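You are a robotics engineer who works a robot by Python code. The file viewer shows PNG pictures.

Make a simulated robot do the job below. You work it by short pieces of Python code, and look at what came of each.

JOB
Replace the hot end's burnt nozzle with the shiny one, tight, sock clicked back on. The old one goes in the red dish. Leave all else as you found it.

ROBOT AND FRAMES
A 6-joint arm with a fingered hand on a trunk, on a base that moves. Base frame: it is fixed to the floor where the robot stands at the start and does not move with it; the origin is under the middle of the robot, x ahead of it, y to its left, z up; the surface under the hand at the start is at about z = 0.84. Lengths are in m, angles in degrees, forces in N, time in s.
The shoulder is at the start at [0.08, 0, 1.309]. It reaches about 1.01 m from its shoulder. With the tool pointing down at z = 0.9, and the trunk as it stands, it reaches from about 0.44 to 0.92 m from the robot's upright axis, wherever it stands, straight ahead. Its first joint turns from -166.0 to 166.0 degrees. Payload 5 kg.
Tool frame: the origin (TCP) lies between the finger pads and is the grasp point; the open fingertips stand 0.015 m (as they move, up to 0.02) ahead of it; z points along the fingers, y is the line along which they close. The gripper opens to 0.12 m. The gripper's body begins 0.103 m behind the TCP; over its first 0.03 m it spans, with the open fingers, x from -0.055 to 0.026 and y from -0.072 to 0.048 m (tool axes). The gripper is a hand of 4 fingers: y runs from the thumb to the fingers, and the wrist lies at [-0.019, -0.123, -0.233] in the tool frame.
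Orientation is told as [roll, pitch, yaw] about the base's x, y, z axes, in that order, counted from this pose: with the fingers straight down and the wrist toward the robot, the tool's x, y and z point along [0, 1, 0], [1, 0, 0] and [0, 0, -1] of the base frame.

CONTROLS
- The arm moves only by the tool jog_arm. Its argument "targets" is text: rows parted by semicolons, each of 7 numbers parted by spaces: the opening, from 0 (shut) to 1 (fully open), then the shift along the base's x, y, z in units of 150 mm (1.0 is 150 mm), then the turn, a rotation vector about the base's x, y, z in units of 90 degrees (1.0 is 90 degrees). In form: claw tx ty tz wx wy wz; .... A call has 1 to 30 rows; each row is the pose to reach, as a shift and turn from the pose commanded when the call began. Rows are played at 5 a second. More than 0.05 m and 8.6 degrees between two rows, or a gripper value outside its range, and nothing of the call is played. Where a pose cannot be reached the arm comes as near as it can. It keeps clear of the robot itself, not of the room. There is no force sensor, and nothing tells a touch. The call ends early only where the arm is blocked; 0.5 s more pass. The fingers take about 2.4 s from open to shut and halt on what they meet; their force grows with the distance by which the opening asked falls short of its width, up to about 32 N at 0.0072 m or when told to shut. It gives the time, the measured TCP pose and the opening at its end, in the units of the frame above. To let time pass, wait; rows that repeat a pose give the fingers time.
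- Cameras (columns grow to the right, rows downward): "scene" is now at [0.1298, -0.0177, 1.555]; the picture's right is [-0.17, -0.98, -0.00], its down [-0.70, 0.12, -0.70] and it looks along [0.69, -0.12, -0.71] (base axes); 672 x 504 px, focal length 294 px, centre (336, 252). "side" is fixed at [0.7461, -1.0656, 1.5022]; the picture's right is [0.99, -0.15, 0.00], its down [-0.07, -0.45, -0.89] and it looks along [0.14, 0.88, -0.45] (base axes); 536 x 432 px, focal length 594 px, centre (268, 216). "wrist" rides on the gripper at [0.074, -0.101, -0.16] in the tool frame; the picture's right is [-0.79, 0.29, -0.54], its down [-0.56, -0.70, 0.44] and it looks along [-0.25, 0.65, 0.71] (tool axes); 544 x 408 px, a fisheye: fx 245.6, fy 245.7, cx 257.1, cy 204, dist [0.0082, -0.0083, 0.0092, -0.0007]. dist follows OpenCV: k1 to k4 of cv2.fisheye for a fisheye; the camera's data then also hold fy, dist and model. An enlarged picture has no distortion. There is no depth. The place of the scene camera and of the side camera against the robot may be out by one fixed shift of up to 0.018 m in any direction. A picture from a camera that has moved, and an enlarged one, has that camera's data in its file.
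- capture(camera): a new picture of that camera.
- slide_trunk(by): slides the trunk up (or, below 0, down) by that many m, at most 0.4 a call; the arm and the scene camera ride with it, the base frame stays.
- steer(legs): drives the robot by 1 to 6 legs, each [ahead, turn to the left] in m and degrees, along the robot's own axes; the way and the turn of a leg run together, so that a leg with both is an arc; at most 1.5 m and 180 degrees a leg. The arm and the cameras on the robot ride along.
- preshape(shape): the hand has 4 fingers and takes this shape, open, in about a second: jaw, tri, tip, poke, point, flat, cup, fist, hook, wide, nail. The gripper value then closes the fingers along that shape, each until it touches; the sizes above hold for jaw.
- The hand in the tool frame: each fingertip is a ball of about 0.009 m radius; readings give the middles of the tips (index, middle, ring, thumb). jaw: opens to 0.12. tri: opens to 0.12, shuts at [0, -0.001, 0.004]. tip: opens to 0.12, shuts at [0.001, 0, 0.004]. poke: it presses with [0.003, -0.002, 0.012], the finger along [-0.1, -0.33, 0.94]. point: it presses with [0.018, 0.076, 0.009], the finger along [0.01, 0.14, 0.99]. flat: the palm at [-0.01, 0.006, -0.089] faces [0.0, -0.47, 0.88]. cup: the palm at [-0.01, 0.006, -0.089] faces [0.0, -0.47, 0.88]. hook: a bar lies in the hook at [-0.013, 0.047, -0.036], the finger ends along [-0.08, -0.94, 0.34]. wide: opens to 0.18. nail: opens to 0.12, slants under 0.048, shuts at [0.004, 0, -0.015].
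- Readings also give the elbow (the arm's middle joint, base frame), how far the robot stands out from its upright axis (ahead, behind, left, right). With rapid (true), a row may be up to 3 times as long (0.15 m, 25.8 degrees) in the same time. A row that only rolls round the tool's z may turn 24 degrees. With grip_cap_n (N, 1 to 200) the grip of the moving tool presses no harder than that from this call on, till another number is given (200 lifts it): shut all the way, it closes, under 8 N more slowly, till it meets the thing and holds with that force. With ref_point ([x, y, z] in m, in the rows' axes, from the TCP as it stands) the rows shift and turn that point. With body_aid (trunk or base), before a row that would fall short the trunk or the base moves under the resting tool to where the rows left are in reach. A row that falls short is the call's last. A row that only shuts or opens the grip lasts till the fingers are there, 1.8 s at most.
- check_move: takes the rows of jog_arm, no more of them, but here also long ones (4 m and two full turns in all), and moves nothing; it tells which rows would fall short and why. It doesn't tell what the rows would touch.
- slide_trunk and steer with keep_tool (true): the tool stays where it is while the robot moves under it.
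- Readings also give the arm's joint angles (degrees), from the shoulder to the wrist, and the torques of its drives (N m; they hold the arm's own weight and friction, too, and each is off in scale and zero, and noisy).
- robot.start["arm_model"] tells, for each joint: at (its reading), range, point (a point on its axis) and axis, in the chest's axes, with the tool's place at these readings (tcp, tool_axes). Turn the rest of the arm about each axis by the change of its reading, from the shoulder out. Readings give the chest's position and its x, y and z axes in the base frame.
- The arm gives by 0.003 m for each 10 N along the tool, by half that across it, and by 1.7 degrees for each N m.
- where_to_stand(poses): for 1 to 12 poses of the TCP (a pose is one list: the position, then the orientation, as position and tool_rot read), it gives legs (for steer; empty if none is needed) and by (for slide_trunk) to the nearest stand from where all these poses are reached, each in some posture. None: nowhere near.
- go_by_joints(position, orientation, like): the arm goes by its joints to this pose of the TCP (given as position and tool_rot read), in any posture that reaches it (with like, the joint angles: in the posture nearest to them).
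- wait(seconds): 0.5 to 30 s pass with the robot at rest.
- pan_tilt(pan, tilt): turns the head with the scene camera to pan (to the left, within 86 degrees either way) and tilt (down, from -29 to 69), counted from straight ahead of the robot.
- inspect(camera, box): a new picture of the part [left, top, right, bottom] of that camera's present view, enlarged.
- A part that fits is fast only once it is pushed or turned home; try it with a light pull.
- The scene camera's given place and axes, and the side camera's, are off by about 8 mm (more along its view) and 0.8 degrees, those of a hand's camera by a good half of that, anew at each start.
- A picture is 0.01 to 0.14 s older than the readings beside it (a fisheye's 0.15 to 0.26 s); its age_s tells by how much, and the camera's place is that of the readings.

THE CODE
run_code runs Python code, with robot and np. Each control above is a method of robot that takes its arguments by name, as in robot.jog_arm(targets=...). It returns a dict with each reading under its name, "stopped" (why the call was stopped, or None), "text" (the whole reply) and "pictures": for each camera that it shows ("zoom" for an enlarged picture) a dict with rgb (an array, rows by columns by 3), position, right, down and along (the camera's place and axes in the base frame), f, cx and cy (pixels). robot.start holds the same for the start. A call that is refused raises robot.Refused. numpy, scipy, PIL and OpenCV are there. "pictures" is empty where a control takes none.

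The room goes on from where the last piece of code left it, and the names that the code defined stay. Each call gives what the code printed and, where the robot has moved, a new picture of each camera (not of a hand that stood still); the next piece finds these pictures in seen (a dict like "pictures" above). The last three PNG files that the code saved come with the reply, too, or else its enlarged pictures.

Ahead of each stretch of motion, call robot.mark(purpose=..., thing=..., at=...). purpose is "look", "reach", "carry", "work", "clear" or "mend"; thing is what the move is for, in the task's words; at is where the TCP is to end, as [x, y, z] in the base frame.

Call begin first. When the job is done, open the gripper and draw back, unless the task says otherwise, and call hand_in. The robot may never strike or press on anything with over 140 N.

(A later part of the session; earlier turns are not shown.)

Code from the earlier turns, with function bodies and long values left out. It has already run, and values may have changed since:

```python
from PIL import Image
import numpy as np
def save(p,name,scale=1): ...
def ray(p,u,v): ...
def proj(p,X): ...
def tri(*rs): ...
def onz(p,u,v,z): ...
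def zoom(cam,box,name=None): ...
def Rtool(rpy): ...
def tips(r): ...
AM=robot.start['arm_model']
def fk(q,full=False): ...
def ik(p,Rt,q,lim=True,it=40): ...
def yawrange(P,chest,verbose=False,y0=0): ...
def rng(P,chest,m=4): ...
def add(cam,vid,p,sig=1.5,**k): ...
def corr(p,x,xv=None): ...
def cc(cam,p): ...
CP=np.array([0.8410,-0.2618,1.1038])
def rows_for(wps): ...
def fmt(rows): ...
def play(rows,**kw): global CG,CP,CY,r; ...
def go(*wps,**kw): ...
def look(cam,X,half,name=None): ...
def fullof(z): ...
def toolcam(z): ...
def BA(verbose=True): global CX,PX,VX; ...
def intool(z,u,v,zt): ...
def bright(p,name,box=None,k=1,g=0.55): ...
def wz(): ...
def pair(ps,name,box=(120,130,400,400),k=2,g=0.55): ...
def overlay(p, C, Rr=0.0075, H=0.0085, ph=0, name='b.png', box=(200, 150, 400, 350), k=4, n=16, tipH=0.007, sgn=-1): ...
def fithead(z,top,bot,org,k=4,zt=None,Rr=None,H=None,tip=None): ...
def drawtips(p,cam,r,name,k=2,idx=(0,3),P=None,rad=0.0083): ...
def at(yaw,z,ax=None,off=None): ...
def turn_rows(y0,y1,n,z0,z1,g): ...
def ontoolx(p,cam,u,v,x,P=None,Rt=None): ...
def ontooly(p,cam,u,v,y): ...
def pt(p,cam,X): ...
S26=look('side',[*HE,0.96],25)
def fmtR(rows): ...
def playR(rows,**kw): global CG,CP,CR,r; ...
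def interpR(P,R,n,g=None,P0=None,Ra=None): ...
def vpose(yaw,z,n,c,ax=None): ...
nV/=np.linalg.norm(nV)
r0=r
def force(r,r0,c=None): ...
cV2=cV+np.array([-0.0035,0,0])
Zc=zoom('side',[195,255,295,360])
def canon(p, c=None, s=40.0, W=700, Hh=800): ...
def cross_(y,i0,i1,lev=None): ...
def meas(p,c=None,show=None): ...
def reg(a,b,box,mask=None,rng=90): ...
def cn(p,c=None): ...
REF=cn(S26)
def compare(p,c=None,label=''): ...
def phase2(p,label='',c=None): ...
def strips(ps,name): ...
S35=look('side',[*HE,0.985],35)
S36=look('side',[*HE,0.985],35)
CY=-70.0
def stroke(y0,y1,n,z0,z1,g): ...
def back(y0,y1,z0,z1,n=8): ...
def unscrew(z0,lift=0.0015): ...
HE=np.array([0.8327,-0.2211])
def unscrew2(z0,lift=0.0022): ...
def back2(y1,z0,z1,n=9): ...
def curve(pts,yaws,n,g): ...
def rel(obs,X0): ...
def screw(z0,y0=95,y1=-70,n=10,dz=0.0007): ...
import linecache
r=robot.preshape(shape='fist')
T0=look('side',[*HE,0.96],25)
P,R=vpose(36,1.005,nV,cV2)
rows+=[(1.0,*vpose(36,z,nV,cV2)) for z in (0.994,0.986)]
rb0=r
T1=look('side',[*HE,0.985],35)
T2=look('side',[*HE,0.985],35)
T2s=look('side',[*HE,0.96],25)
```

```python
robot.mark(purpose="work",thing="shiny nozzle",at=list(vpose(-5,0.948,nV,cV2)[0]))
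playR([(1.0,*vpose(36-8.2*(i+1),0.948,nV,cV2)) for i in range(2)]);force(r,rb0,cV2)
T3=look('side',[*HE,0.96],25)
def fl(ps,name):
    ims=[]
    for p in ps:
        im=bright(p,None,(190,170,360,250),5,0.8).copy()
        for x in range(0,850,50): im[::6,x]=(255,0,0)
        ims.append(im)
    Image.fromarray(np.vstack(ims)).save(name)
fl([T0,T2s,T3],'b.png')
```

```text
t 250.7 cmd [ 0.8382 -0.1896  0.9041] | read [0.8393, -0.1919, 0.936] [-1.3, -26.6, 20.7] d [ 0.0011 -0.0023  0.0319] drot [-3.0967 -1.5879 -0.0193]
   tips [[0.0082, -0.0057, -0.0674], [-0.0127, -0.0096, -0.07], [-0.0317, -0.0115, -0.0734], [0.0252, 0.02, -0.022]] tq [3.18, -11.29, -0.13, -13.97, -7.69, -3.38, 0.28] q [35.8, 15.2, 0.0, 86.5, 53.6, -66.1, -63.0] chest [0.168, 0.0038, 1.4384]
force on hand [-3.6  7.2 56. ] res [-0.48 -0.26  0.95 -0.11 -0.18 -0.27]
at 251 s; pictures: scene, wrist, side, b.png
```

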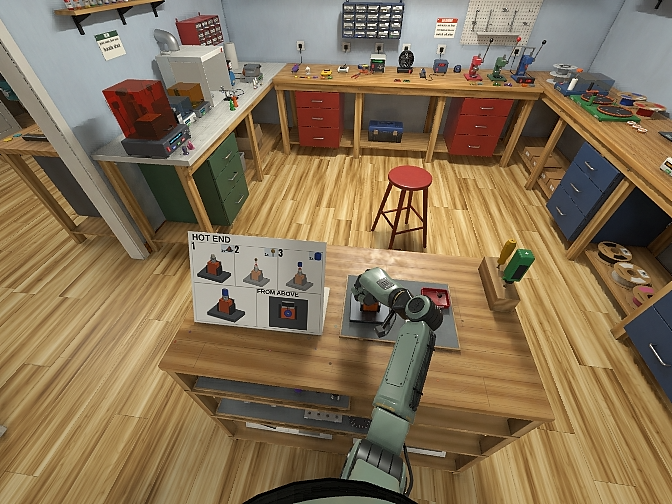

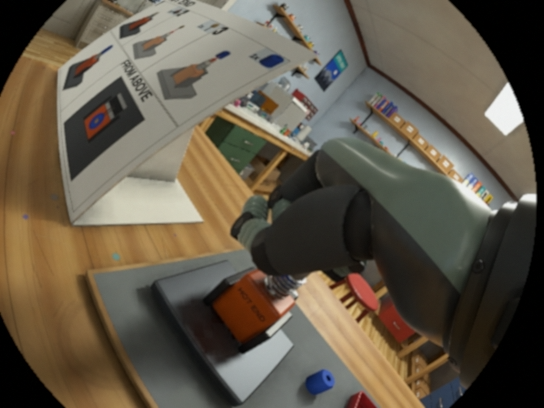

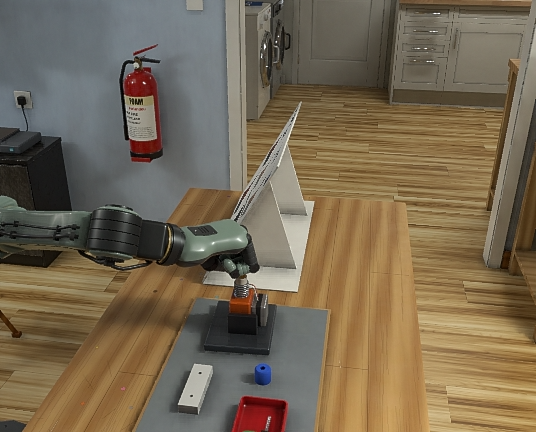

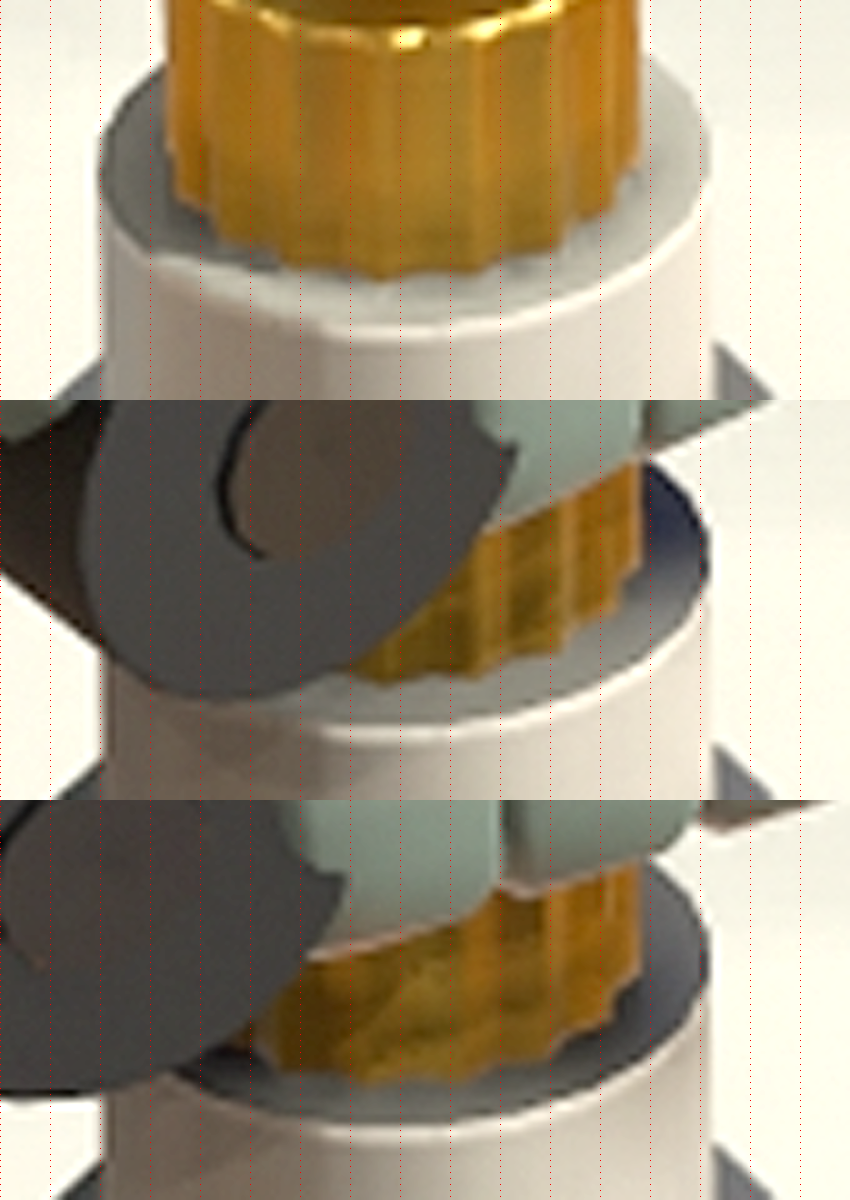

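```python
playR([(1.0,*vpose(19.6-8.2*(i+1),0.947,nV,cV2)) for i in range(2)]);force(r,rb0,cV2)
T4=look('side',[*HE,0.96],25)
fl([T0,T3,T4],'b.png')
```

```text
t 251.5 cmd [ 0.8468 -0.1924  0.9031] | read [0.8482, -0.1956, 0.9363] [-0.9, -26.9, 3.9] d [ 0.0014 -0.0032  0.0332] drot [-3.0426 -0.9159 -0.2495]
   tips [[0.0082, -0.0057, -0.0674], [-0.0118, -0.0097, -0.0697], [-0.033, -0.0115, -0.0734], [0.0252, 0.02, -0.022]] tq [4.5, -13.31, -0.34, -16.09, -5.77, -5.62, 0.23] q [30.7, 9.6, 0.0, 94.1, 39.3, -51.9, -44.3] chest [0.1684, 0.0036, 1.4384]
force on hand [-2.1 11.7 56.8] res [-2.13 -1.49  2.04 -0.34  0.19 -0.28]
at 251 s; pictures: scene, wrist, side, b.png
```

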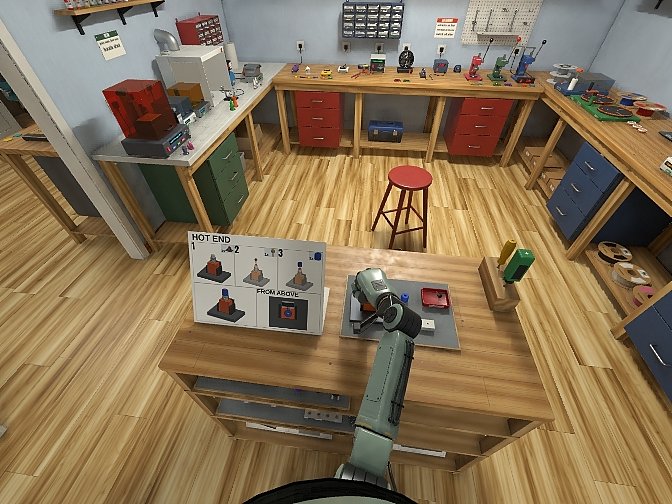

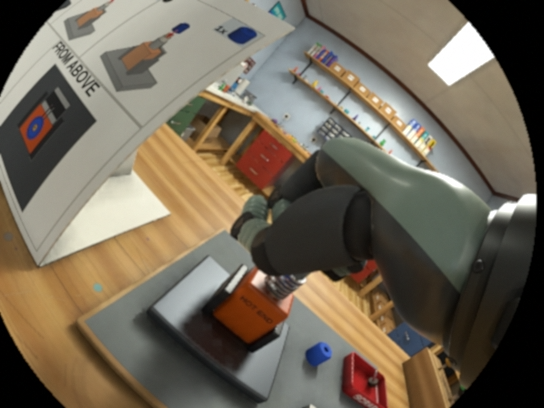

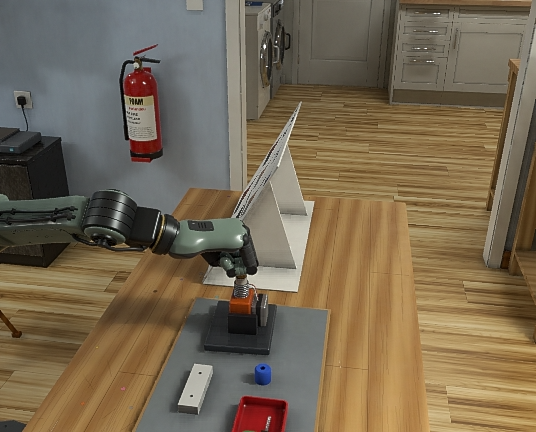

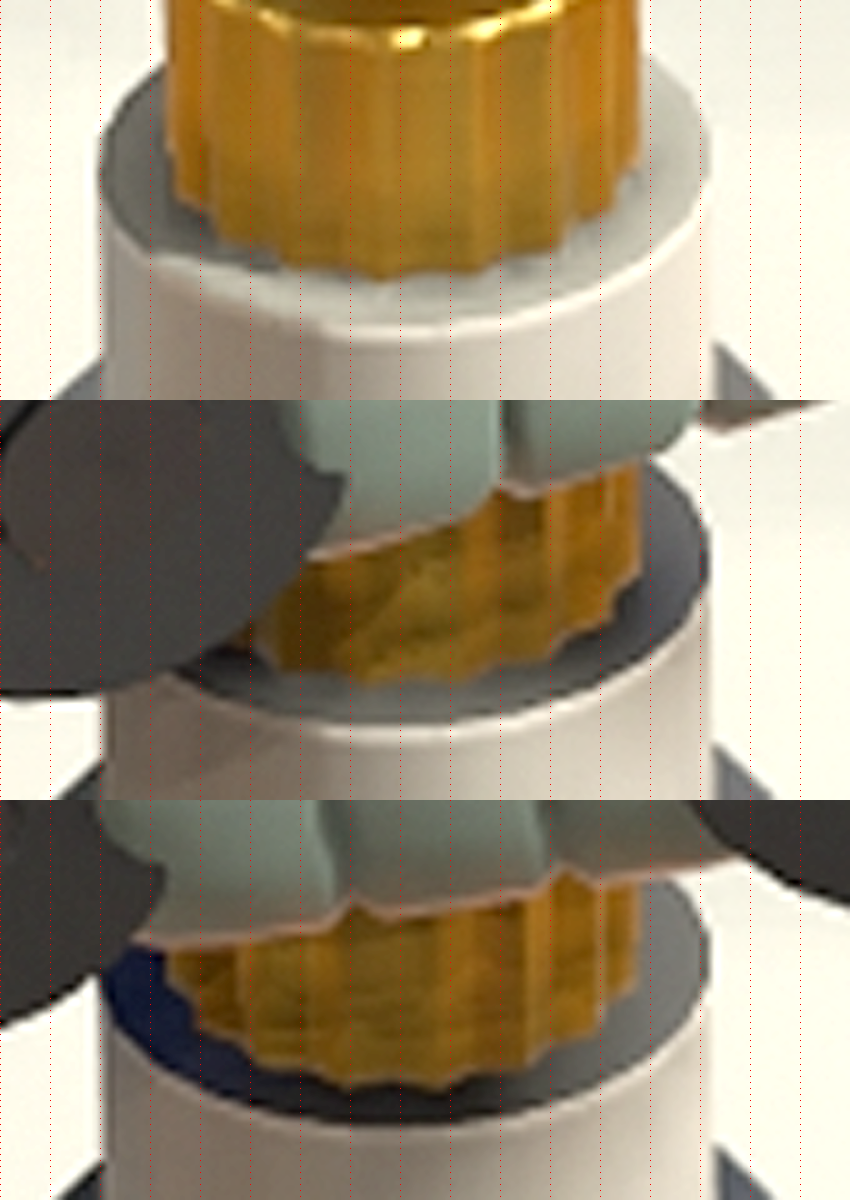

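```python
playR([(1.0,*vpose(3.2-8.2*(i+1),0.946,nV,cV2)) for i in range(2)]);force(r,r0,cV2)
T5=look('side',[*HE,0.96],25)
fl([T3,T4,T5],'b.png')
```

```text
t 252.4 cmd [ 0.8544 -0.1976  0.9021] | read [0.8542, -0.1997, 0.9358] [-0.3, -27.2, -12.9] d [-0.0002 -0.0021  0.0337] drot [-2.7211 -0.4251 -0.388 ]
   tips [[0.0082, -0.0057, -0.0674], [-0.0119, -0.0093, -0.0714], [-0.0327, -0.0108, -0.0735], [0.0252, 0.02, -0.022]] tq [2.88, -14.26, -0.54, -16.19, -1.88, -8.11, 0.32] q [23.8, 6.7, 0.0, 97.4, 14.5, -41.6, -15.9] chest [0.1679, 0.0031, 1.4384]
force on hand [-3.1  4.4 51.1] res [-0.56  1.07  0.5  -0.13 -0.58 -0.05]
at 252 s; pictures: scene, wrist, side, b.png
```

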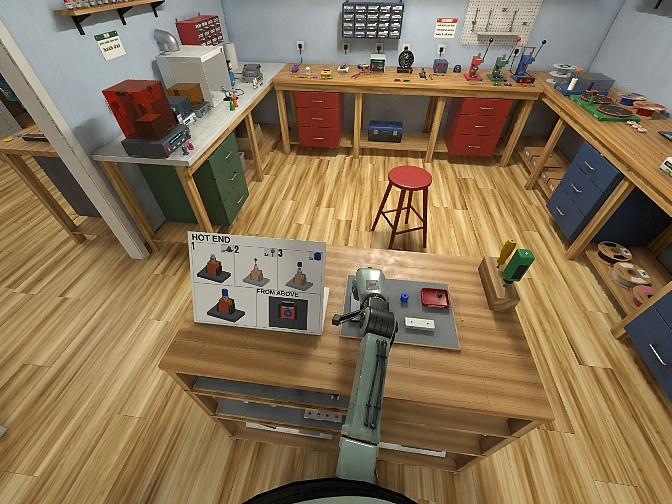

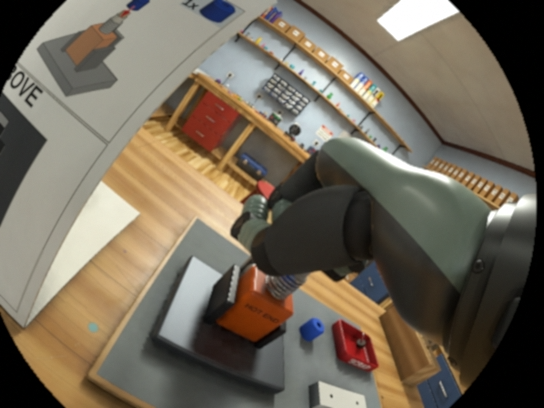

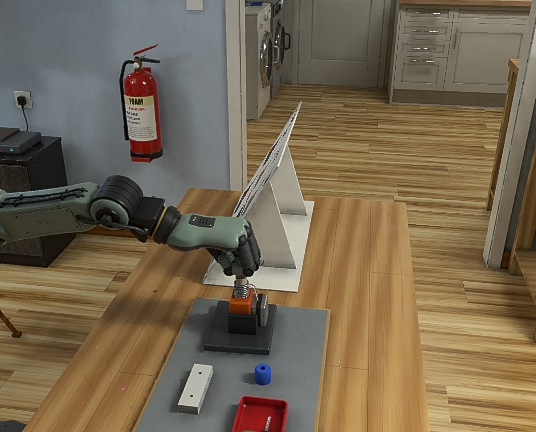

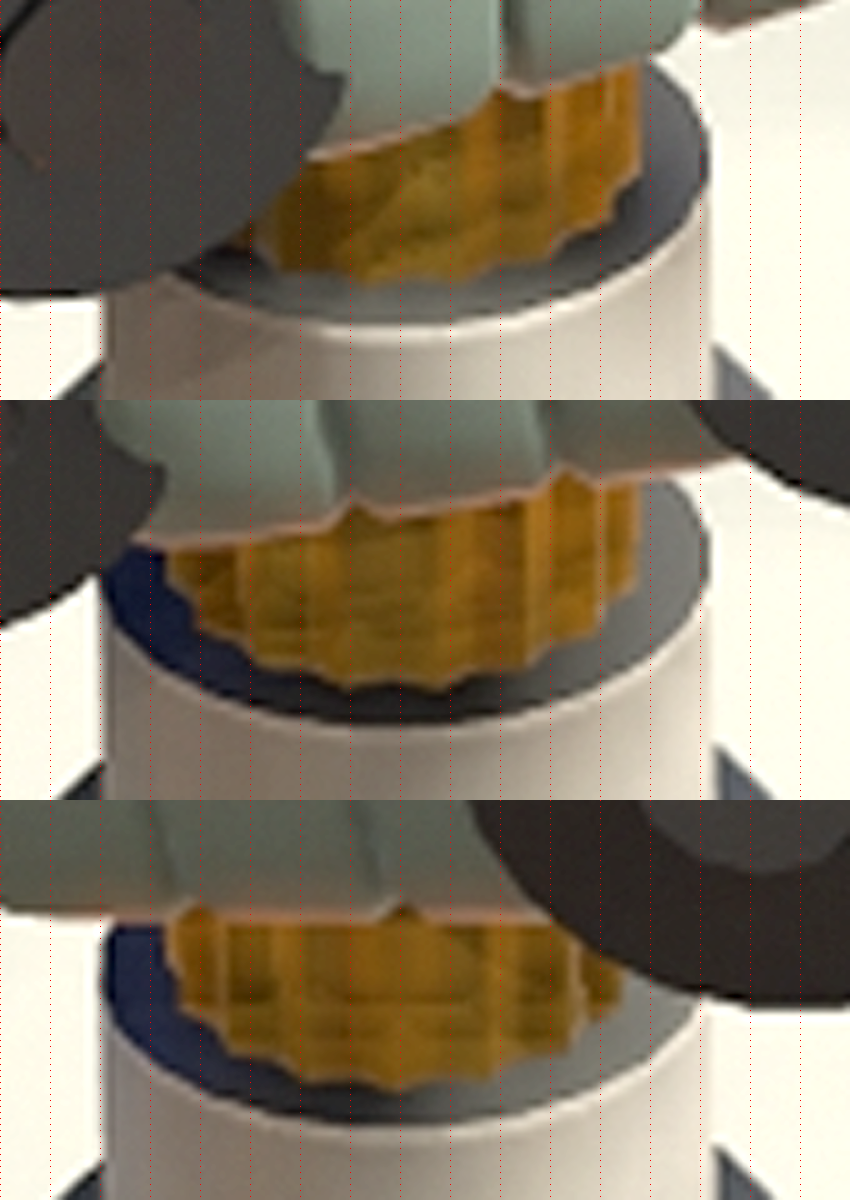

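```python
robot.mark(purpose="work",thing="shiny nozzle",at=list(vpose(-13,0.943,nV,cV2)[0]))
rows=[(1.0,*vpose(-13.2,z,nV,cV2)) for z in (0.962,0.98,0.993)]
rows+=[(1.0,*vpose(-13.2+8.2*(i+1),0.996,nV,cV2)) for i in range(5)]
rows+=[(1.0,*vpose(36,0.992,nV,cV2))]
playR(rows)
T6=look('side',[*HE,0.96],25)
rows=[(1.0,*vpose(36,z,nV,cV2)) for z in (0.981,0.968,0.955,0.944)]
rows+=[(1.0,*vpose(36-8.2*(i+1),0.943,nV,cV2)) for i in range(2)]
playR(rows);force(r,rb0,cV2)
T7=look('side',[*HE,0.96],25)
fl([T5,T6,T7],'b.png')
```

```text
t 254.7 cmd [ 0.8291 -0.1893  0.9481] | read [0.8287, -0.1896, 0.9489] [2.5, -26.1, 35.3] d [-0.0004 -0.0003  0.0008] drot [-0.0726  0.0196 -0.1302]
   tips [[0.0082, -0.0057, -0.0674], [-0.0126, -0.0089, -0.0674], [-0.0327, -0.0108, -0.0735], [0.0252, 0.02, -0.022]] tq [0.24, 21.35, -0.48, 9.76, 1.82, 0.42, 0.14] q [38.9, 23.0, 0.0, 77.7, 60.9, -82.9, -71.8] chest [0.1762, -0.0002, 1.4386]
t 256.4 cmd [ 0.8382 -0.1896  0.8991] | read [0.8397, -0.1935, 0.9351] [-1.5, -26.4, 21.0] d [ 0.0015 -0.0039  0.036 ] drot [-3.3323 -1.4705  0.198 ]
   tips [[0.0082, -0.0057, -0.0674], [-0.0119, -0.0072, -0.0724], [-0.033, -0.0088, -0.0759], [0.0252, 0.02, -0.022]] tq [5.09, -17.35, -0.98, -17.2, -8.87, -4.13, 0.34] q [35.7, 15.3, 0.0, 86.2, 53.4, -65.9, -63.3] chest [0.1694, 0.0038, 1.4374]
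force on hand [ 1.7  8.1 61.9] res [-0.29 -1.    0.73 -0.04  0.06 -0.27]
at 256 s; pictures: scene, wrist, side, b.png
```

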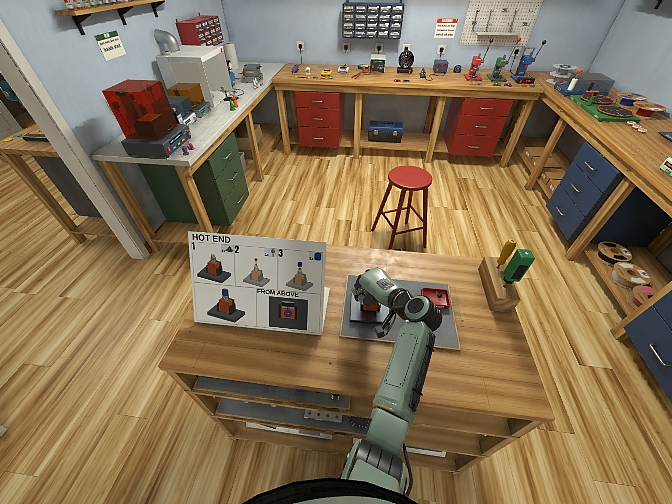

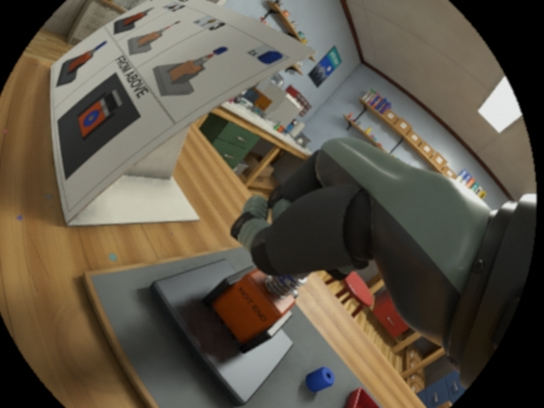

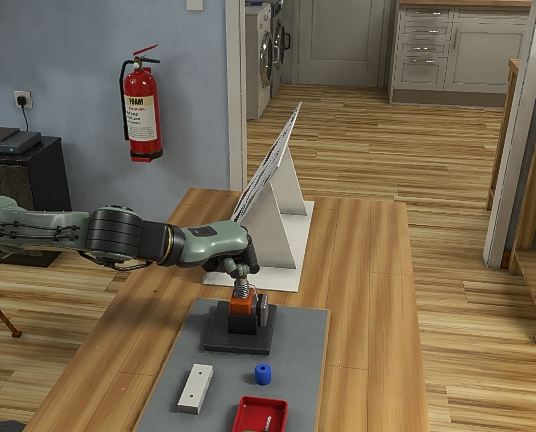

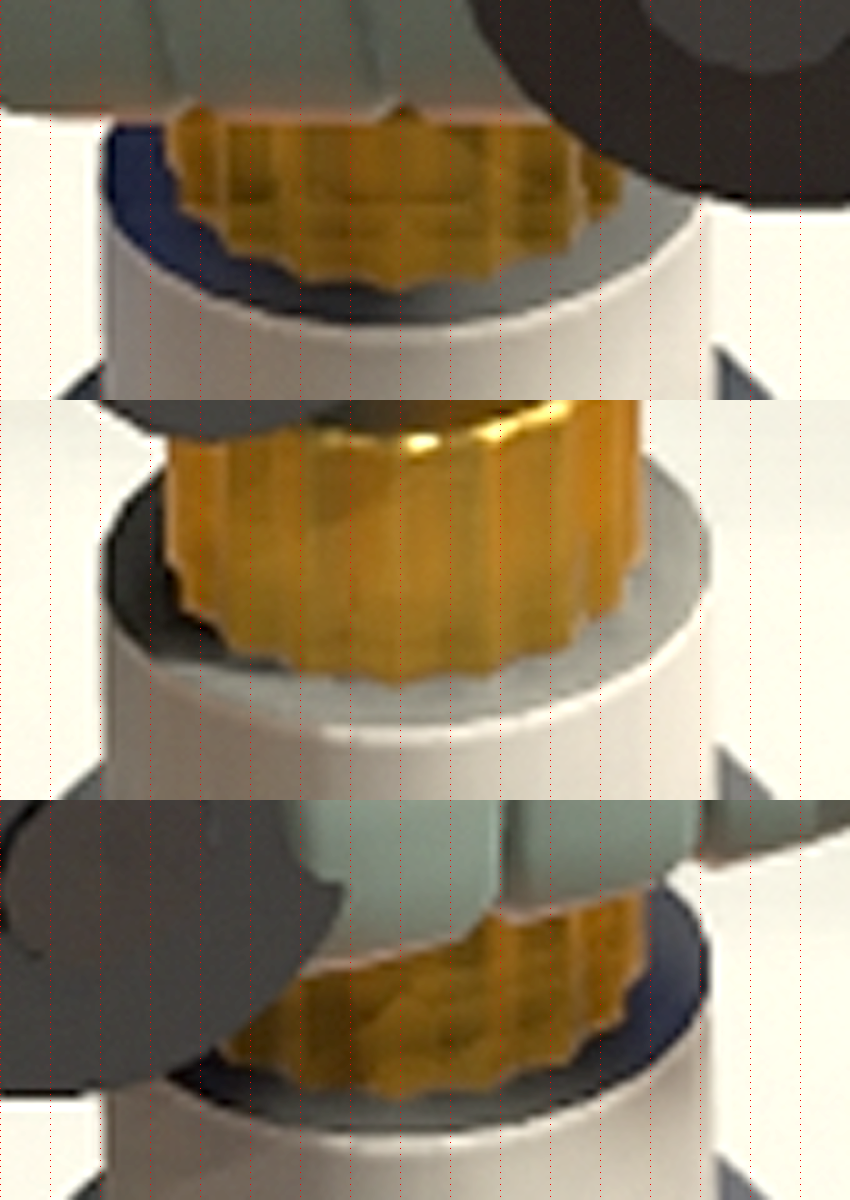

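```python
playR([(1.0,*vpose(19.6-8.2*(i+1),0.942,nV,cV2)) for i in range(2)]);force(r,rb0,cV2)
T8=look('side',[*HE,0.96],25)
playR([(1.0,*vpose(3.2-8.2*(i+1),0.940,nV,cV2)) for i in range(2)]);force(r,r0,cV2)
T9=look('side',[*HE,0.96],25)
fl([T5,T8,T9],'b.png')
```

```text
t 257.3 cmd [ 0.8468 -0.1924  0.8981] | read [0.8452, -0.1962, 0.9356] [-0.9, -27.2, 3.8] d [-0.0016 -0.0038  0.0375] drot [-3.0226 -1.2125 -0.3576]
   tips [[0.0082, -0.0057, -0.0674], [-0.0126, -0.0112, -0.0706], [-0.0328, -0.013, -0.0719], [0.0252, 0.02, -0.022]] tq [3.9, -19.25, -0.01, -19.28, -6.22, -6.74, 0.36] q [30.9, 9.6, 0.0, 93.7, 39.9, -51.5, -44.8] chest [0.169, 0.0031, 1.4386]
force on hand [ 1.4  9.3 62.4] res [-2.14 -2.02  1.99 -0.32  0.45 -0.22]
t 258.2 cmd [ 0.8544 -0.1976  0.8961] | read [0.8533, -0.201, 0.9354] [-0.1, -27.9, -13.2] d [-0.0011 -0.0034  0.0393] drot [-2.7048 -1.1419 -0.6127]
   tips [[0.0082, -0.0057, -0.0674], [-0.0119, -0.0095, -0.0708], [-0.032, -0.0119, -0.0746], [0.0252, 0.02, -0.022]] tq [2.99, -17.51, -0.96, -20.64, -2.22, -9.36, 0.3] q [23.9, 6.4, 0.0, 97.2, 15.0, -40.4, -16.2] chest [0.1673, 0.0045, 1.4392]
force on hand [-7.5  6.5 59.9] res [-0.66  1.04  0.57 -0.15 -0.61 -0.1 ]
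at 258 s; pictures: scene, wrist, side, b.png
```

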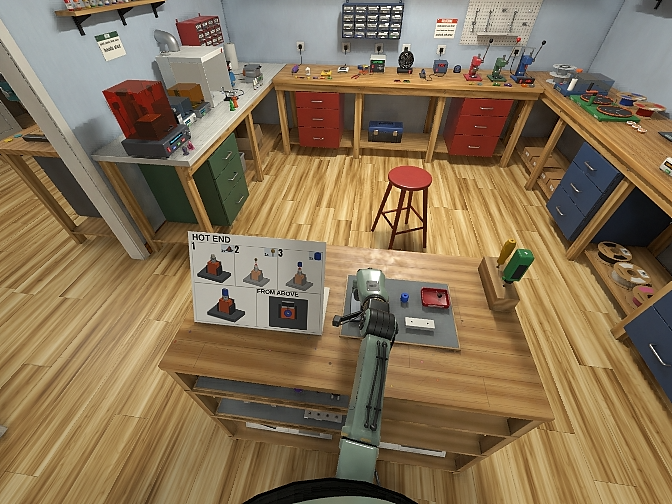

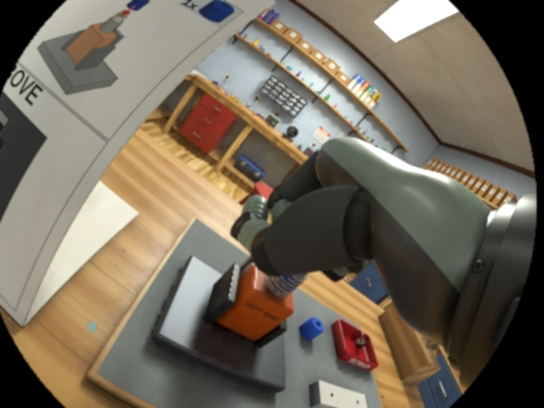

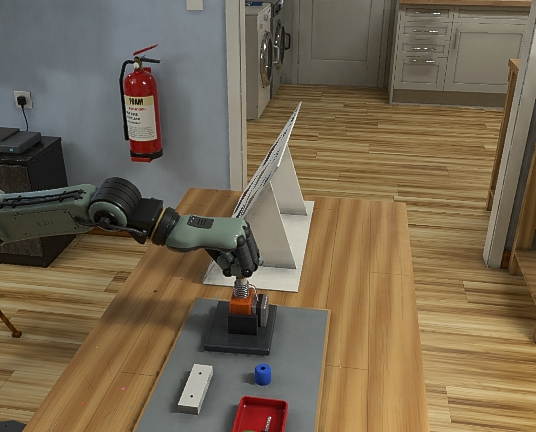

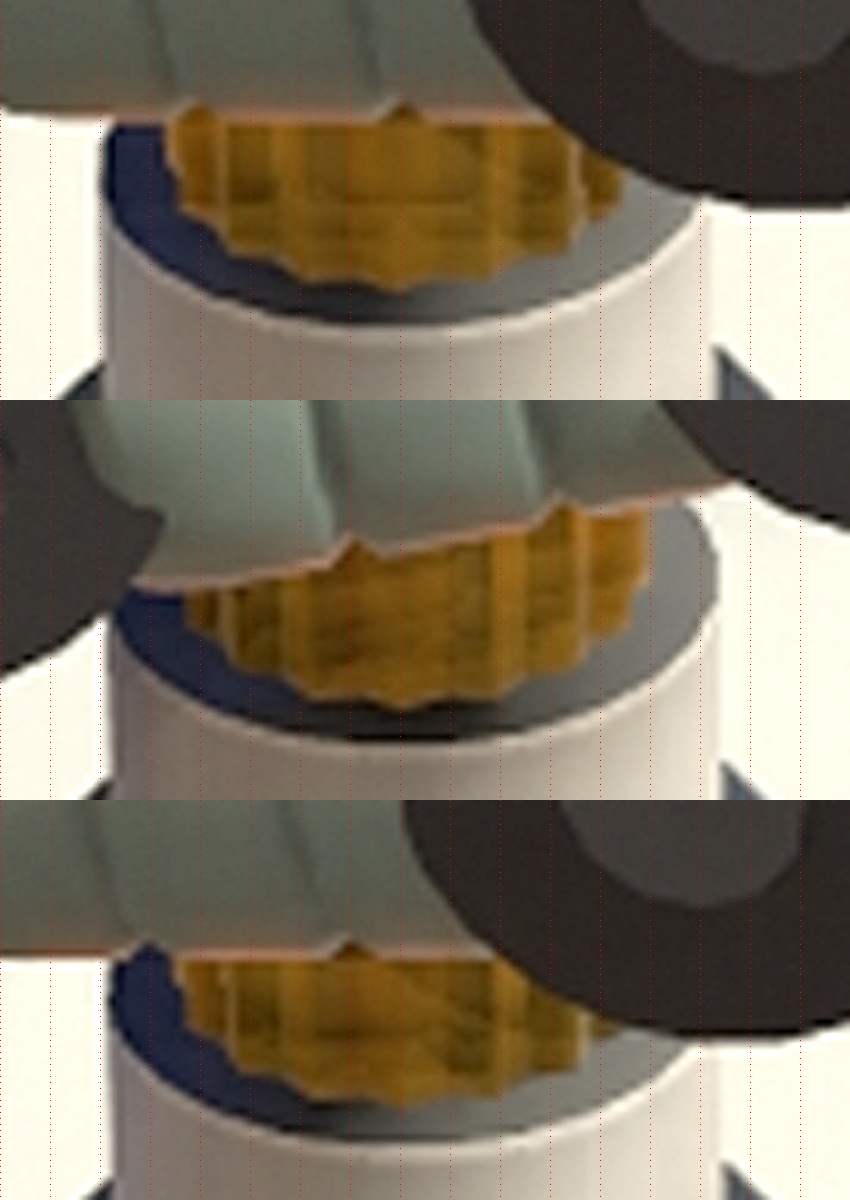

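```python
print('groove now',np.array(r['position'])+Rtool(r['tool_rot'])@cV2)
AX=HE+[0.0010,0.0012]
robot.mark(purpose="work",thing="shiny nozzle",at=list(vpose(-13,0.934,nV,cV2,AX)[0]))
rows=[(1.0,*vpose(-13.2,z,nV,cV2)) for z in (0.96,0.98,0.993)]
rows+=[(1.0,*vpose(-13.2+8.2*(i+1),z,nV,cV2,HE)) for i,z in enumerate((0.996,0.996,0.995,0.99))]
rows+=[(1.0,*vpose(19.6,z,nV,cV2,HE+(AX-HE)*k)) for z,k in ((0.98,0),(0.965,0.4),(0.948,0.8),(0.936,1))]
playR(rows);force(r,rb0,cV2);print('groove',np.array(r['position'])+Rtool(r['tool_rot'])@cV2)
T10=look('side',[*HE,0.96],25)
fl([T3,T7,T10],'b.png')
```

```text
groove now [ 0.8305 -0.2222  0.9799]
STOPPED stopped in row 11: the arm was blocked; the commanded pose is now the measured one time_s: 261.2
position: [0.8447, -0.1953, 0.9372]
tool_rot: [-3.4, -25.6, 21.0]
width: 0.0
shape: fist
fingertips: [[0.0082, -0.0057, -0.0674], [-0.012, -0.0113, -0.0706], [-0.0321, -0.0119, -0.0726], [0.0252, 0.02, -0.022]]
joint angles: [35.1, 14.8, 0.0, 88.4, 51.3, -65.5, -62.0]
joint torques: [3.31, 14.67, -0.59, 4.98, -1.04, 1.12, 0.0]
elbow: [0.375, -0.0787, 1.0542]
joints allow a turn about the tool's z of: [190.0, -120.0]
trunk travel left (down, up): [-0.718, 0.122]
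robot x, y, heading: [0.174, 0.0013, -0.0]
stands out: [0.696, 0.296, 0.338, 0.338]
chest position: [0.1757, 0.0009, 1.4372]
chest axes: [[1.0, 0.0003, 0.0009], [-0.0003, 1.0, -0.0014], [-0.0009, 0.0014, 1.0]]
head pan, tilt: [-10.0, 45.2]
stopped in row 11: the arm was blocked; the commanded pose is now the measured one
t 261.2 cmd [ 0.8392 -0.1884  0.8921] | read [0.8447, -0.1953, 0.9372] [-3.4, -25.6, 21.0] d [ 0.0055 -0.0069  0.0451] drot [-5.2235 -1.3083 -0.6066]
   tips [[0.0082, -0.0057, -0.0674], [-0.012, -0.0113, -0.0706], [-0.0321, -0.0119, -0.0726], [0.0252, 0.02, -0.022]] tq [3.31, 14.67, -0.59, 4.98, -1.04, 1.12, 0.0] q [35.1, 14.8, 0.0, 88.4, 51.3, -65.5, -62.0] chest [0.1757, 0.0009, 1.4372]
Traceback (most recent call last):
  File "code116", line 8, in <module>
    playR(rows);force(r,rb0,cV2);print('groove',np.array(r['position'])+Rtool(r['tool_rot'])@cV2)
                ~~~~~^^^^^^^^^^^
  File "code52", line 2, in force
    pc,Rc,ps,axs=fk(np.array(r['joint angles']),True)
                 ~~^^^^^^^^^^^^^^^^^^^^^^^^^^^^^^^^^^
  File "code5", line 8, in fk
    ps.append(R@PT[j]+t);axs.append(R@a)
                                    ~^~
ValueError: matmul: Input operand 1 does not have enough dimensions (has 0, gufunc core with signature (n?,k),(k,m?)->(n?,m?) requires 1)
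at 261 s; pictures: scene, wrist, side
```

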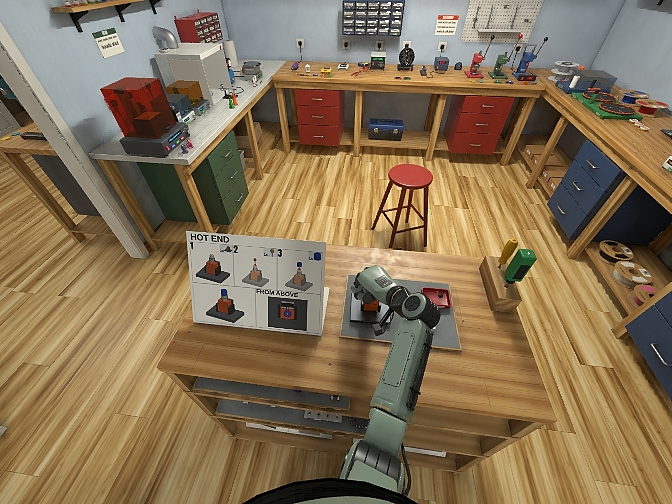

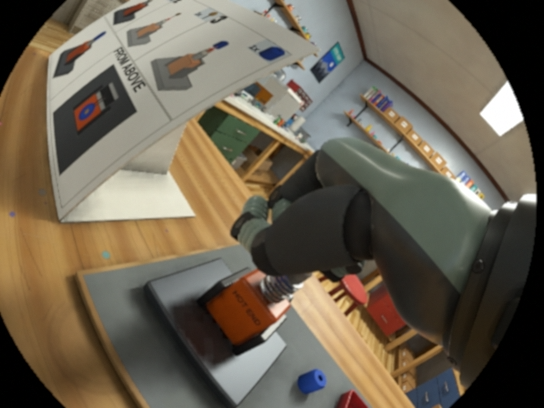

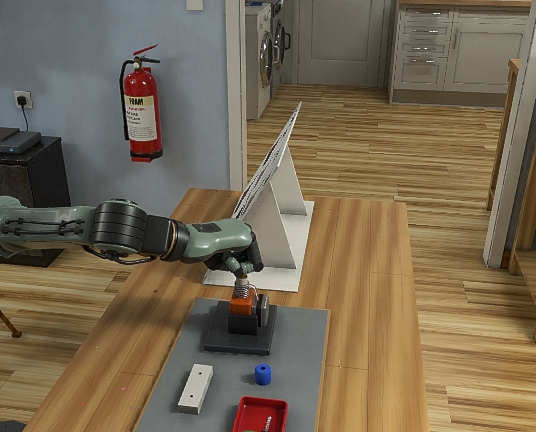

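```python
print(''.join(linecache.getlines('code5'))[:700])
T10=look('side',[*HE,0.96],25)
Zd=zoom('side',[195,255,295,360])
Image.fromarray(np.hstack([Zc['rgb'],Zd['rgb']])).save('a.png')
Image.fromarray(np.hstack([T0['rgb'],T7['rgb'],T10['rgb']])).save('b.png')
print('groove',np.array(r['position'])+Rtool(r['tool_rot'])@cV2)
```

```text
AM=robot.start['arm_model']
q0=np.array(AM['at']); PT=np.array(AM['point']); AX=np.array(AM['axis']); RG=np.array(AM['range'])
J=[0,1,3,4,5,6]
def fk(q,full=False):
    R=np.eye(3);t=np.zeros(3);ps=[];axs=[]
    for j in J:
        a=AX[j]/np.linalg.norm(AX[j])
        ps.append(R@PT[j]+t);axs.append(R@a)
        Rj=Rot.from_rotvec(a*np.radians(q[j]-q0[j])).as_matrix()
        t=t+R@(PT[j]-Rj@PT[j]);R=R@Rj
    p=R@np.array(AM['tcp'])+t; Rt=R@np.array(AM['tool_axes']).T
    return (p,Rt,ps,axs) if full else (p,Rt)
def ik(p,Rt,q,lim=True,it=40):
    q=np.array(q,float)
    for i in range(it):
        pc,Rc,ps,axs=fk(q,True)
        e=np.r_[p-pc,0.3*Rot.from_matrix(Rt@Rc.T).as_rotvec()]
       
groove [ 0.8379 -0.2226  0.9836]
at 261 s; pictures: a.png, b.png
```

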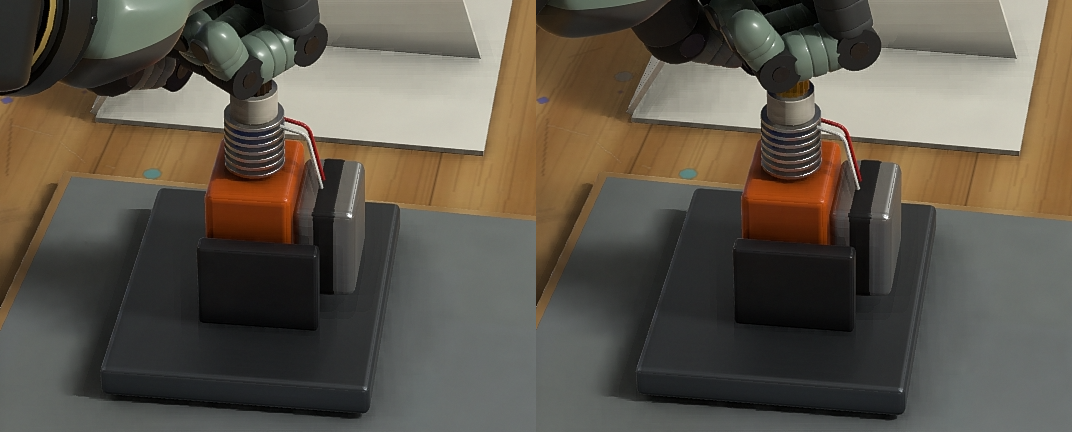

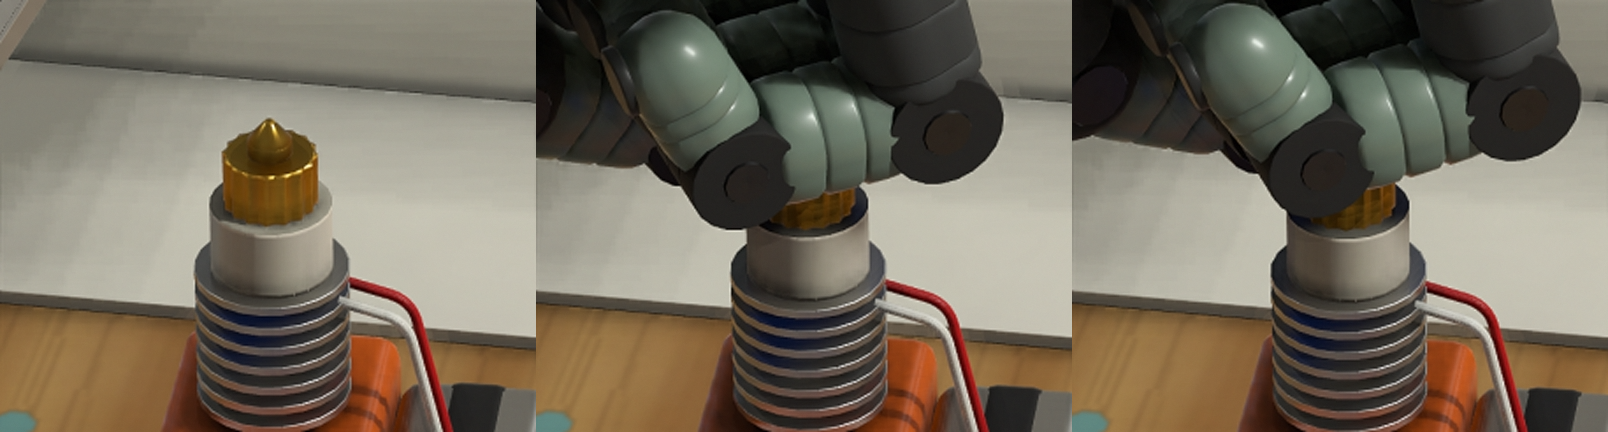

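```python
AX=np.array(AM['axis'])
CP=np.array(r['position']);CR=Rtool(r['tool_rot'])
for n_,p in (('T0',T0),('T6',T6),('T10',T10)): print(n_,reg(REF,cn(p),(90,1230,1100,1600),rng=130))
A2=HE+[0.0012,0.0008]
robot.mark(purpose="work",thing="shiny nozzle",at=list(vpose(-13,0.942,nV,cV2,A2)[0]))
rows=[(1.0,*vpose(20,z,nV,cV2,HE+(A2-HE)*k)) for z,k in ((0.988,0),(0.978,0),(0.965,0.4),(0.953,0.8),(0.945,1))]
rows+=[(1.0,*vpose(20-8.2*(i+1),0.943,nV,cV2,A2)) for i in range(2)]
playR(rows);force(r,rb0,cV2);print('groove',np.array(r['position'])+Rtool(r['tool_rot'])@cV2)
T11=look('side',[*HE,0.96],25)
fl([T4,T8,T11],'b.png')
```

```text
T0 [-19.8247  -5.5955   0.9376]
T6 [-18.2971  -1.1398   0.9197]
T10 [ 8.3781 21.985   0.9168]
STOPPED stopped in row 7: the arm was blocked; the commanded pose is now the measured one time_s: 263.1
position: [0.849, -0.1968, 0.9395]
tool_rot: [-2.0, -26.1, 18.3]
width: 0.0
shape: fist
fingertips: [[0.0082, -0.0057, -0.0674], [-0.0117, -0.0101, -0.0688], [-0.032, -0.0124, -0.0735], [0.0252, 0.02, -0.022]]
joint angles: [34.8, 14.7, 0.0, 88.6, 50.8, -64.0, -59.7]
joint torques: [3.88, 11.52, -0.65, 3.88, -1.5, 0.57, 0.08]
elbow: [0.3677, -0.081, 1.052]
joints allow a turn about the tool's z of: [210.0, -120.0]
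trunk travel left (down, up): [-0.718, 0.122]
robot x, y, heading: [0.1741, 0.0013, -0.0]
stands out: [0.698, 0.296, 0.338, 0.338]
chest position: [0.1739, 0.0005, 1.4372]
chest axes: [[1.0, 0.0001, 0.0011], [-0.0001, 1.0, -0.0008], [-0.0011, 0.0008, 1.0]]
head pan, tilt: [-10.0, 45.2]
stopped in row 7: the arm was blocked; the commanded pose is now the measured one
t 263.1 cmd [ 0.8478 -0.1915  0.8991] | read [0.849, -0.1968, 0.9395] [-2.0, -26.1, 18.3] d [ 0.0012 -0.0053  0.0404] drot [-4.0371 -0.7003 13.2815]
   tips [[0.0082, -0.0057, -0.0674], [-0.0117, -0.0101, -0.0688], [-0.032, -0.0124, -0.0735], [0.0252, 0.02, -0.022]] tq [3.88, 11.52, -0.65, 3.88, -1.5, 0.57, 0.08] q [34.8, 14.7, 0.0, 88.6, 50.8, -64.0, -59.7] chest [0.1739, 0.0005, 1.4372]
force on hand [-3.2  8.1 16.4] res [-0.43 -1.17  0.88 -0.05  0.13 -0.23]
groove [ 0.8411 -0.2249  0.9853]
at 263 s; pictures: scene, wrist, side, b.png
```

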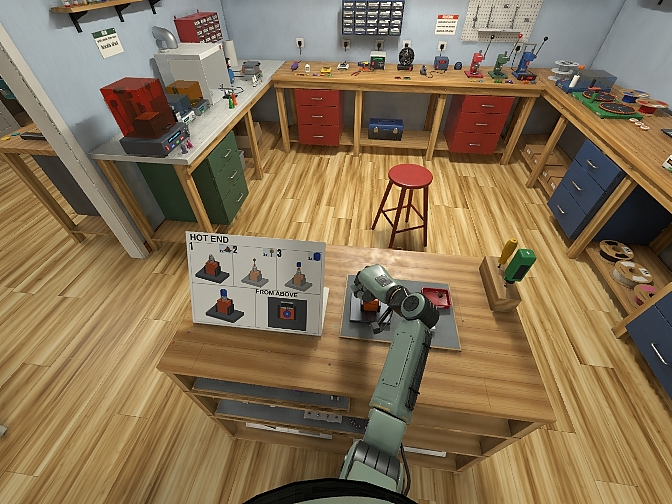

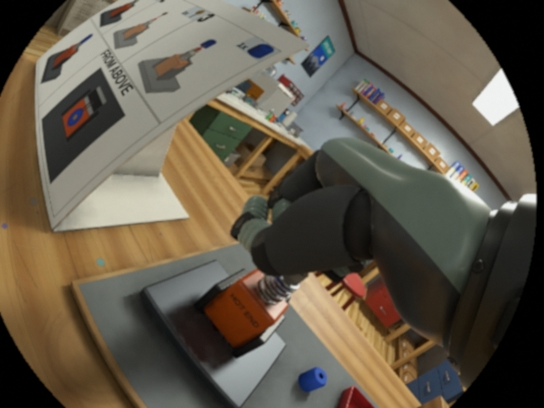

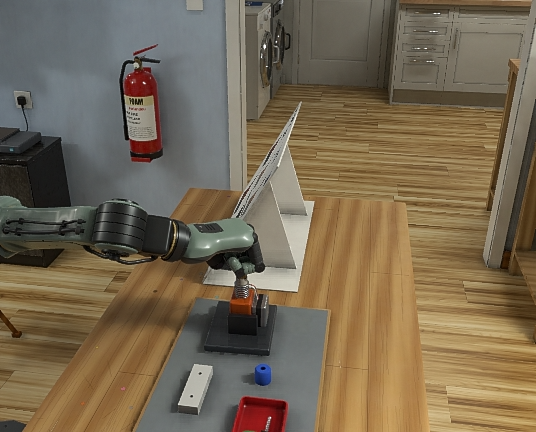

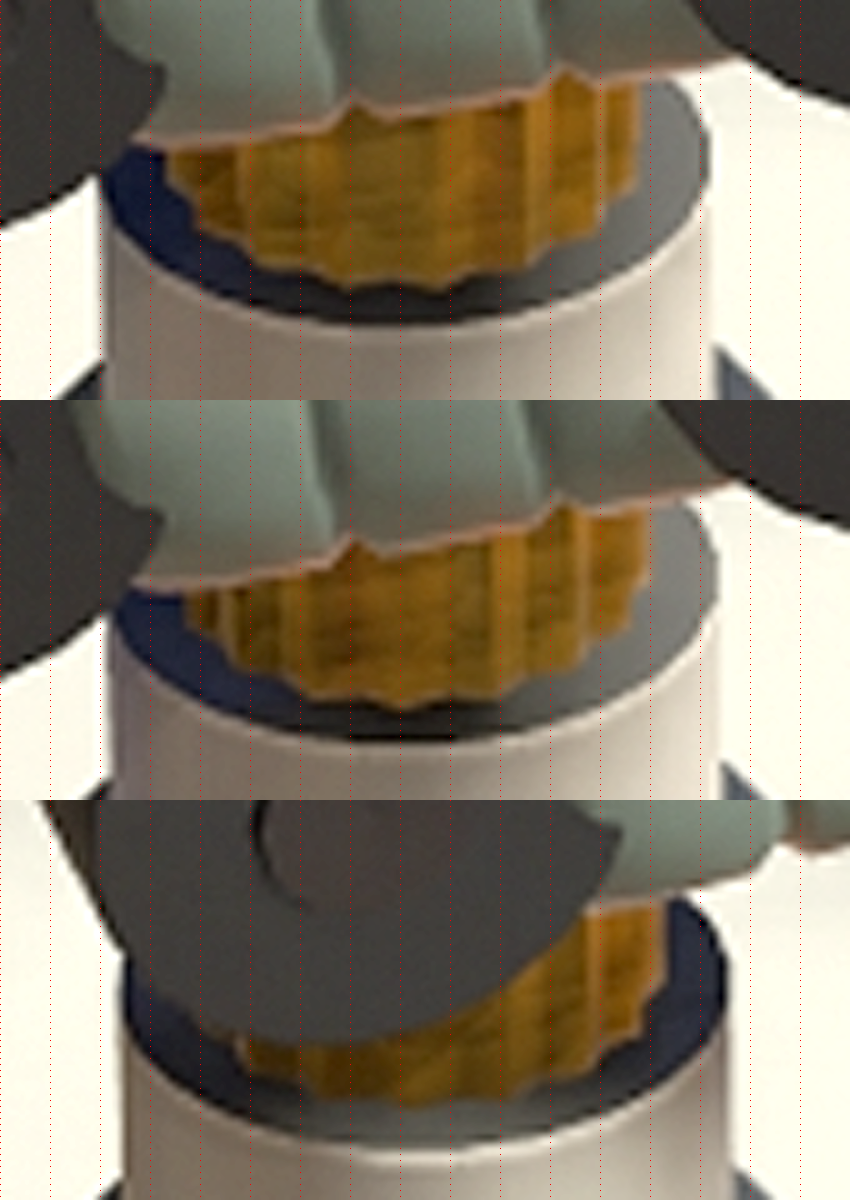

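```python
CP=np.array(r['position']);CR=Rtool(r['tool_rot'])
robot.mark(purpose="clear",thing="shiny nozzle",at=list(CP+[0,0,0.03]))
playR([(1.0,CP+[0,0,dz],CR) for dz in (0.006,0.018,0.03)])
U=[look('side',[*HE,0.96],25) for i in range(4)]
for u in U: compare(u,None,'U')
Ze=zoom('side',[195,255,295,360])
Image.fromarray(np.hstack([bright(s,None,(190,100,360,270),4,0.8) for s in (S26,U[0])])).save('b.png')
Image.fromarray(np.hstack([Zc['rgb'],Ze['rgb']])).save('a.png')
```

```text
t 264.3 cmd [ 0.849  -0.1968  0.9695] | read [0.8505, -0.1957, 0.9595] [0.1, -26.6, 17.9] d [ 0.0015  0.0011 -0.01  ] drot [1.944  0.1094 0.5321]
   tips [[0.0082, -0.0057, -0.0674], [-0.0126, -0.0083, -0.0681], [-0.0333, -0.0113, -0.0745], [0.0252, 0.02, -0.022]] tq [0.72, 17.48, -1.36, 11.34, 1.63, 1.05, 0.25] q [35.3, 15.8, 0.0, 90.2, 51.3, -67.0, -56.8] chest [0.1761, 0.0004, 1.4391]
U fins [-6.2 29.2  0.9] cone [-8.3 28.7  0.9] rise mm 0.016 phase -6.2 amp 7.3
U fins [-6.2 29.2  0.9] cone [-8.2 28.7  0.9] rise mm 0.016 phase -6.1 amp 7.7
U fins [-6.2 29.2  0.9] cone [-8.2 28.7  0.9] rise mm 0.015 phase -6.0 amp 7.8
U fins [-6.2 29.2  0.9] cone [-8.2 28.7  0.9] rise mm 0.014 phase -6.3 amp 7.5
at 264 s; pictures: scene, wrist, side, b.png, a.png
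```

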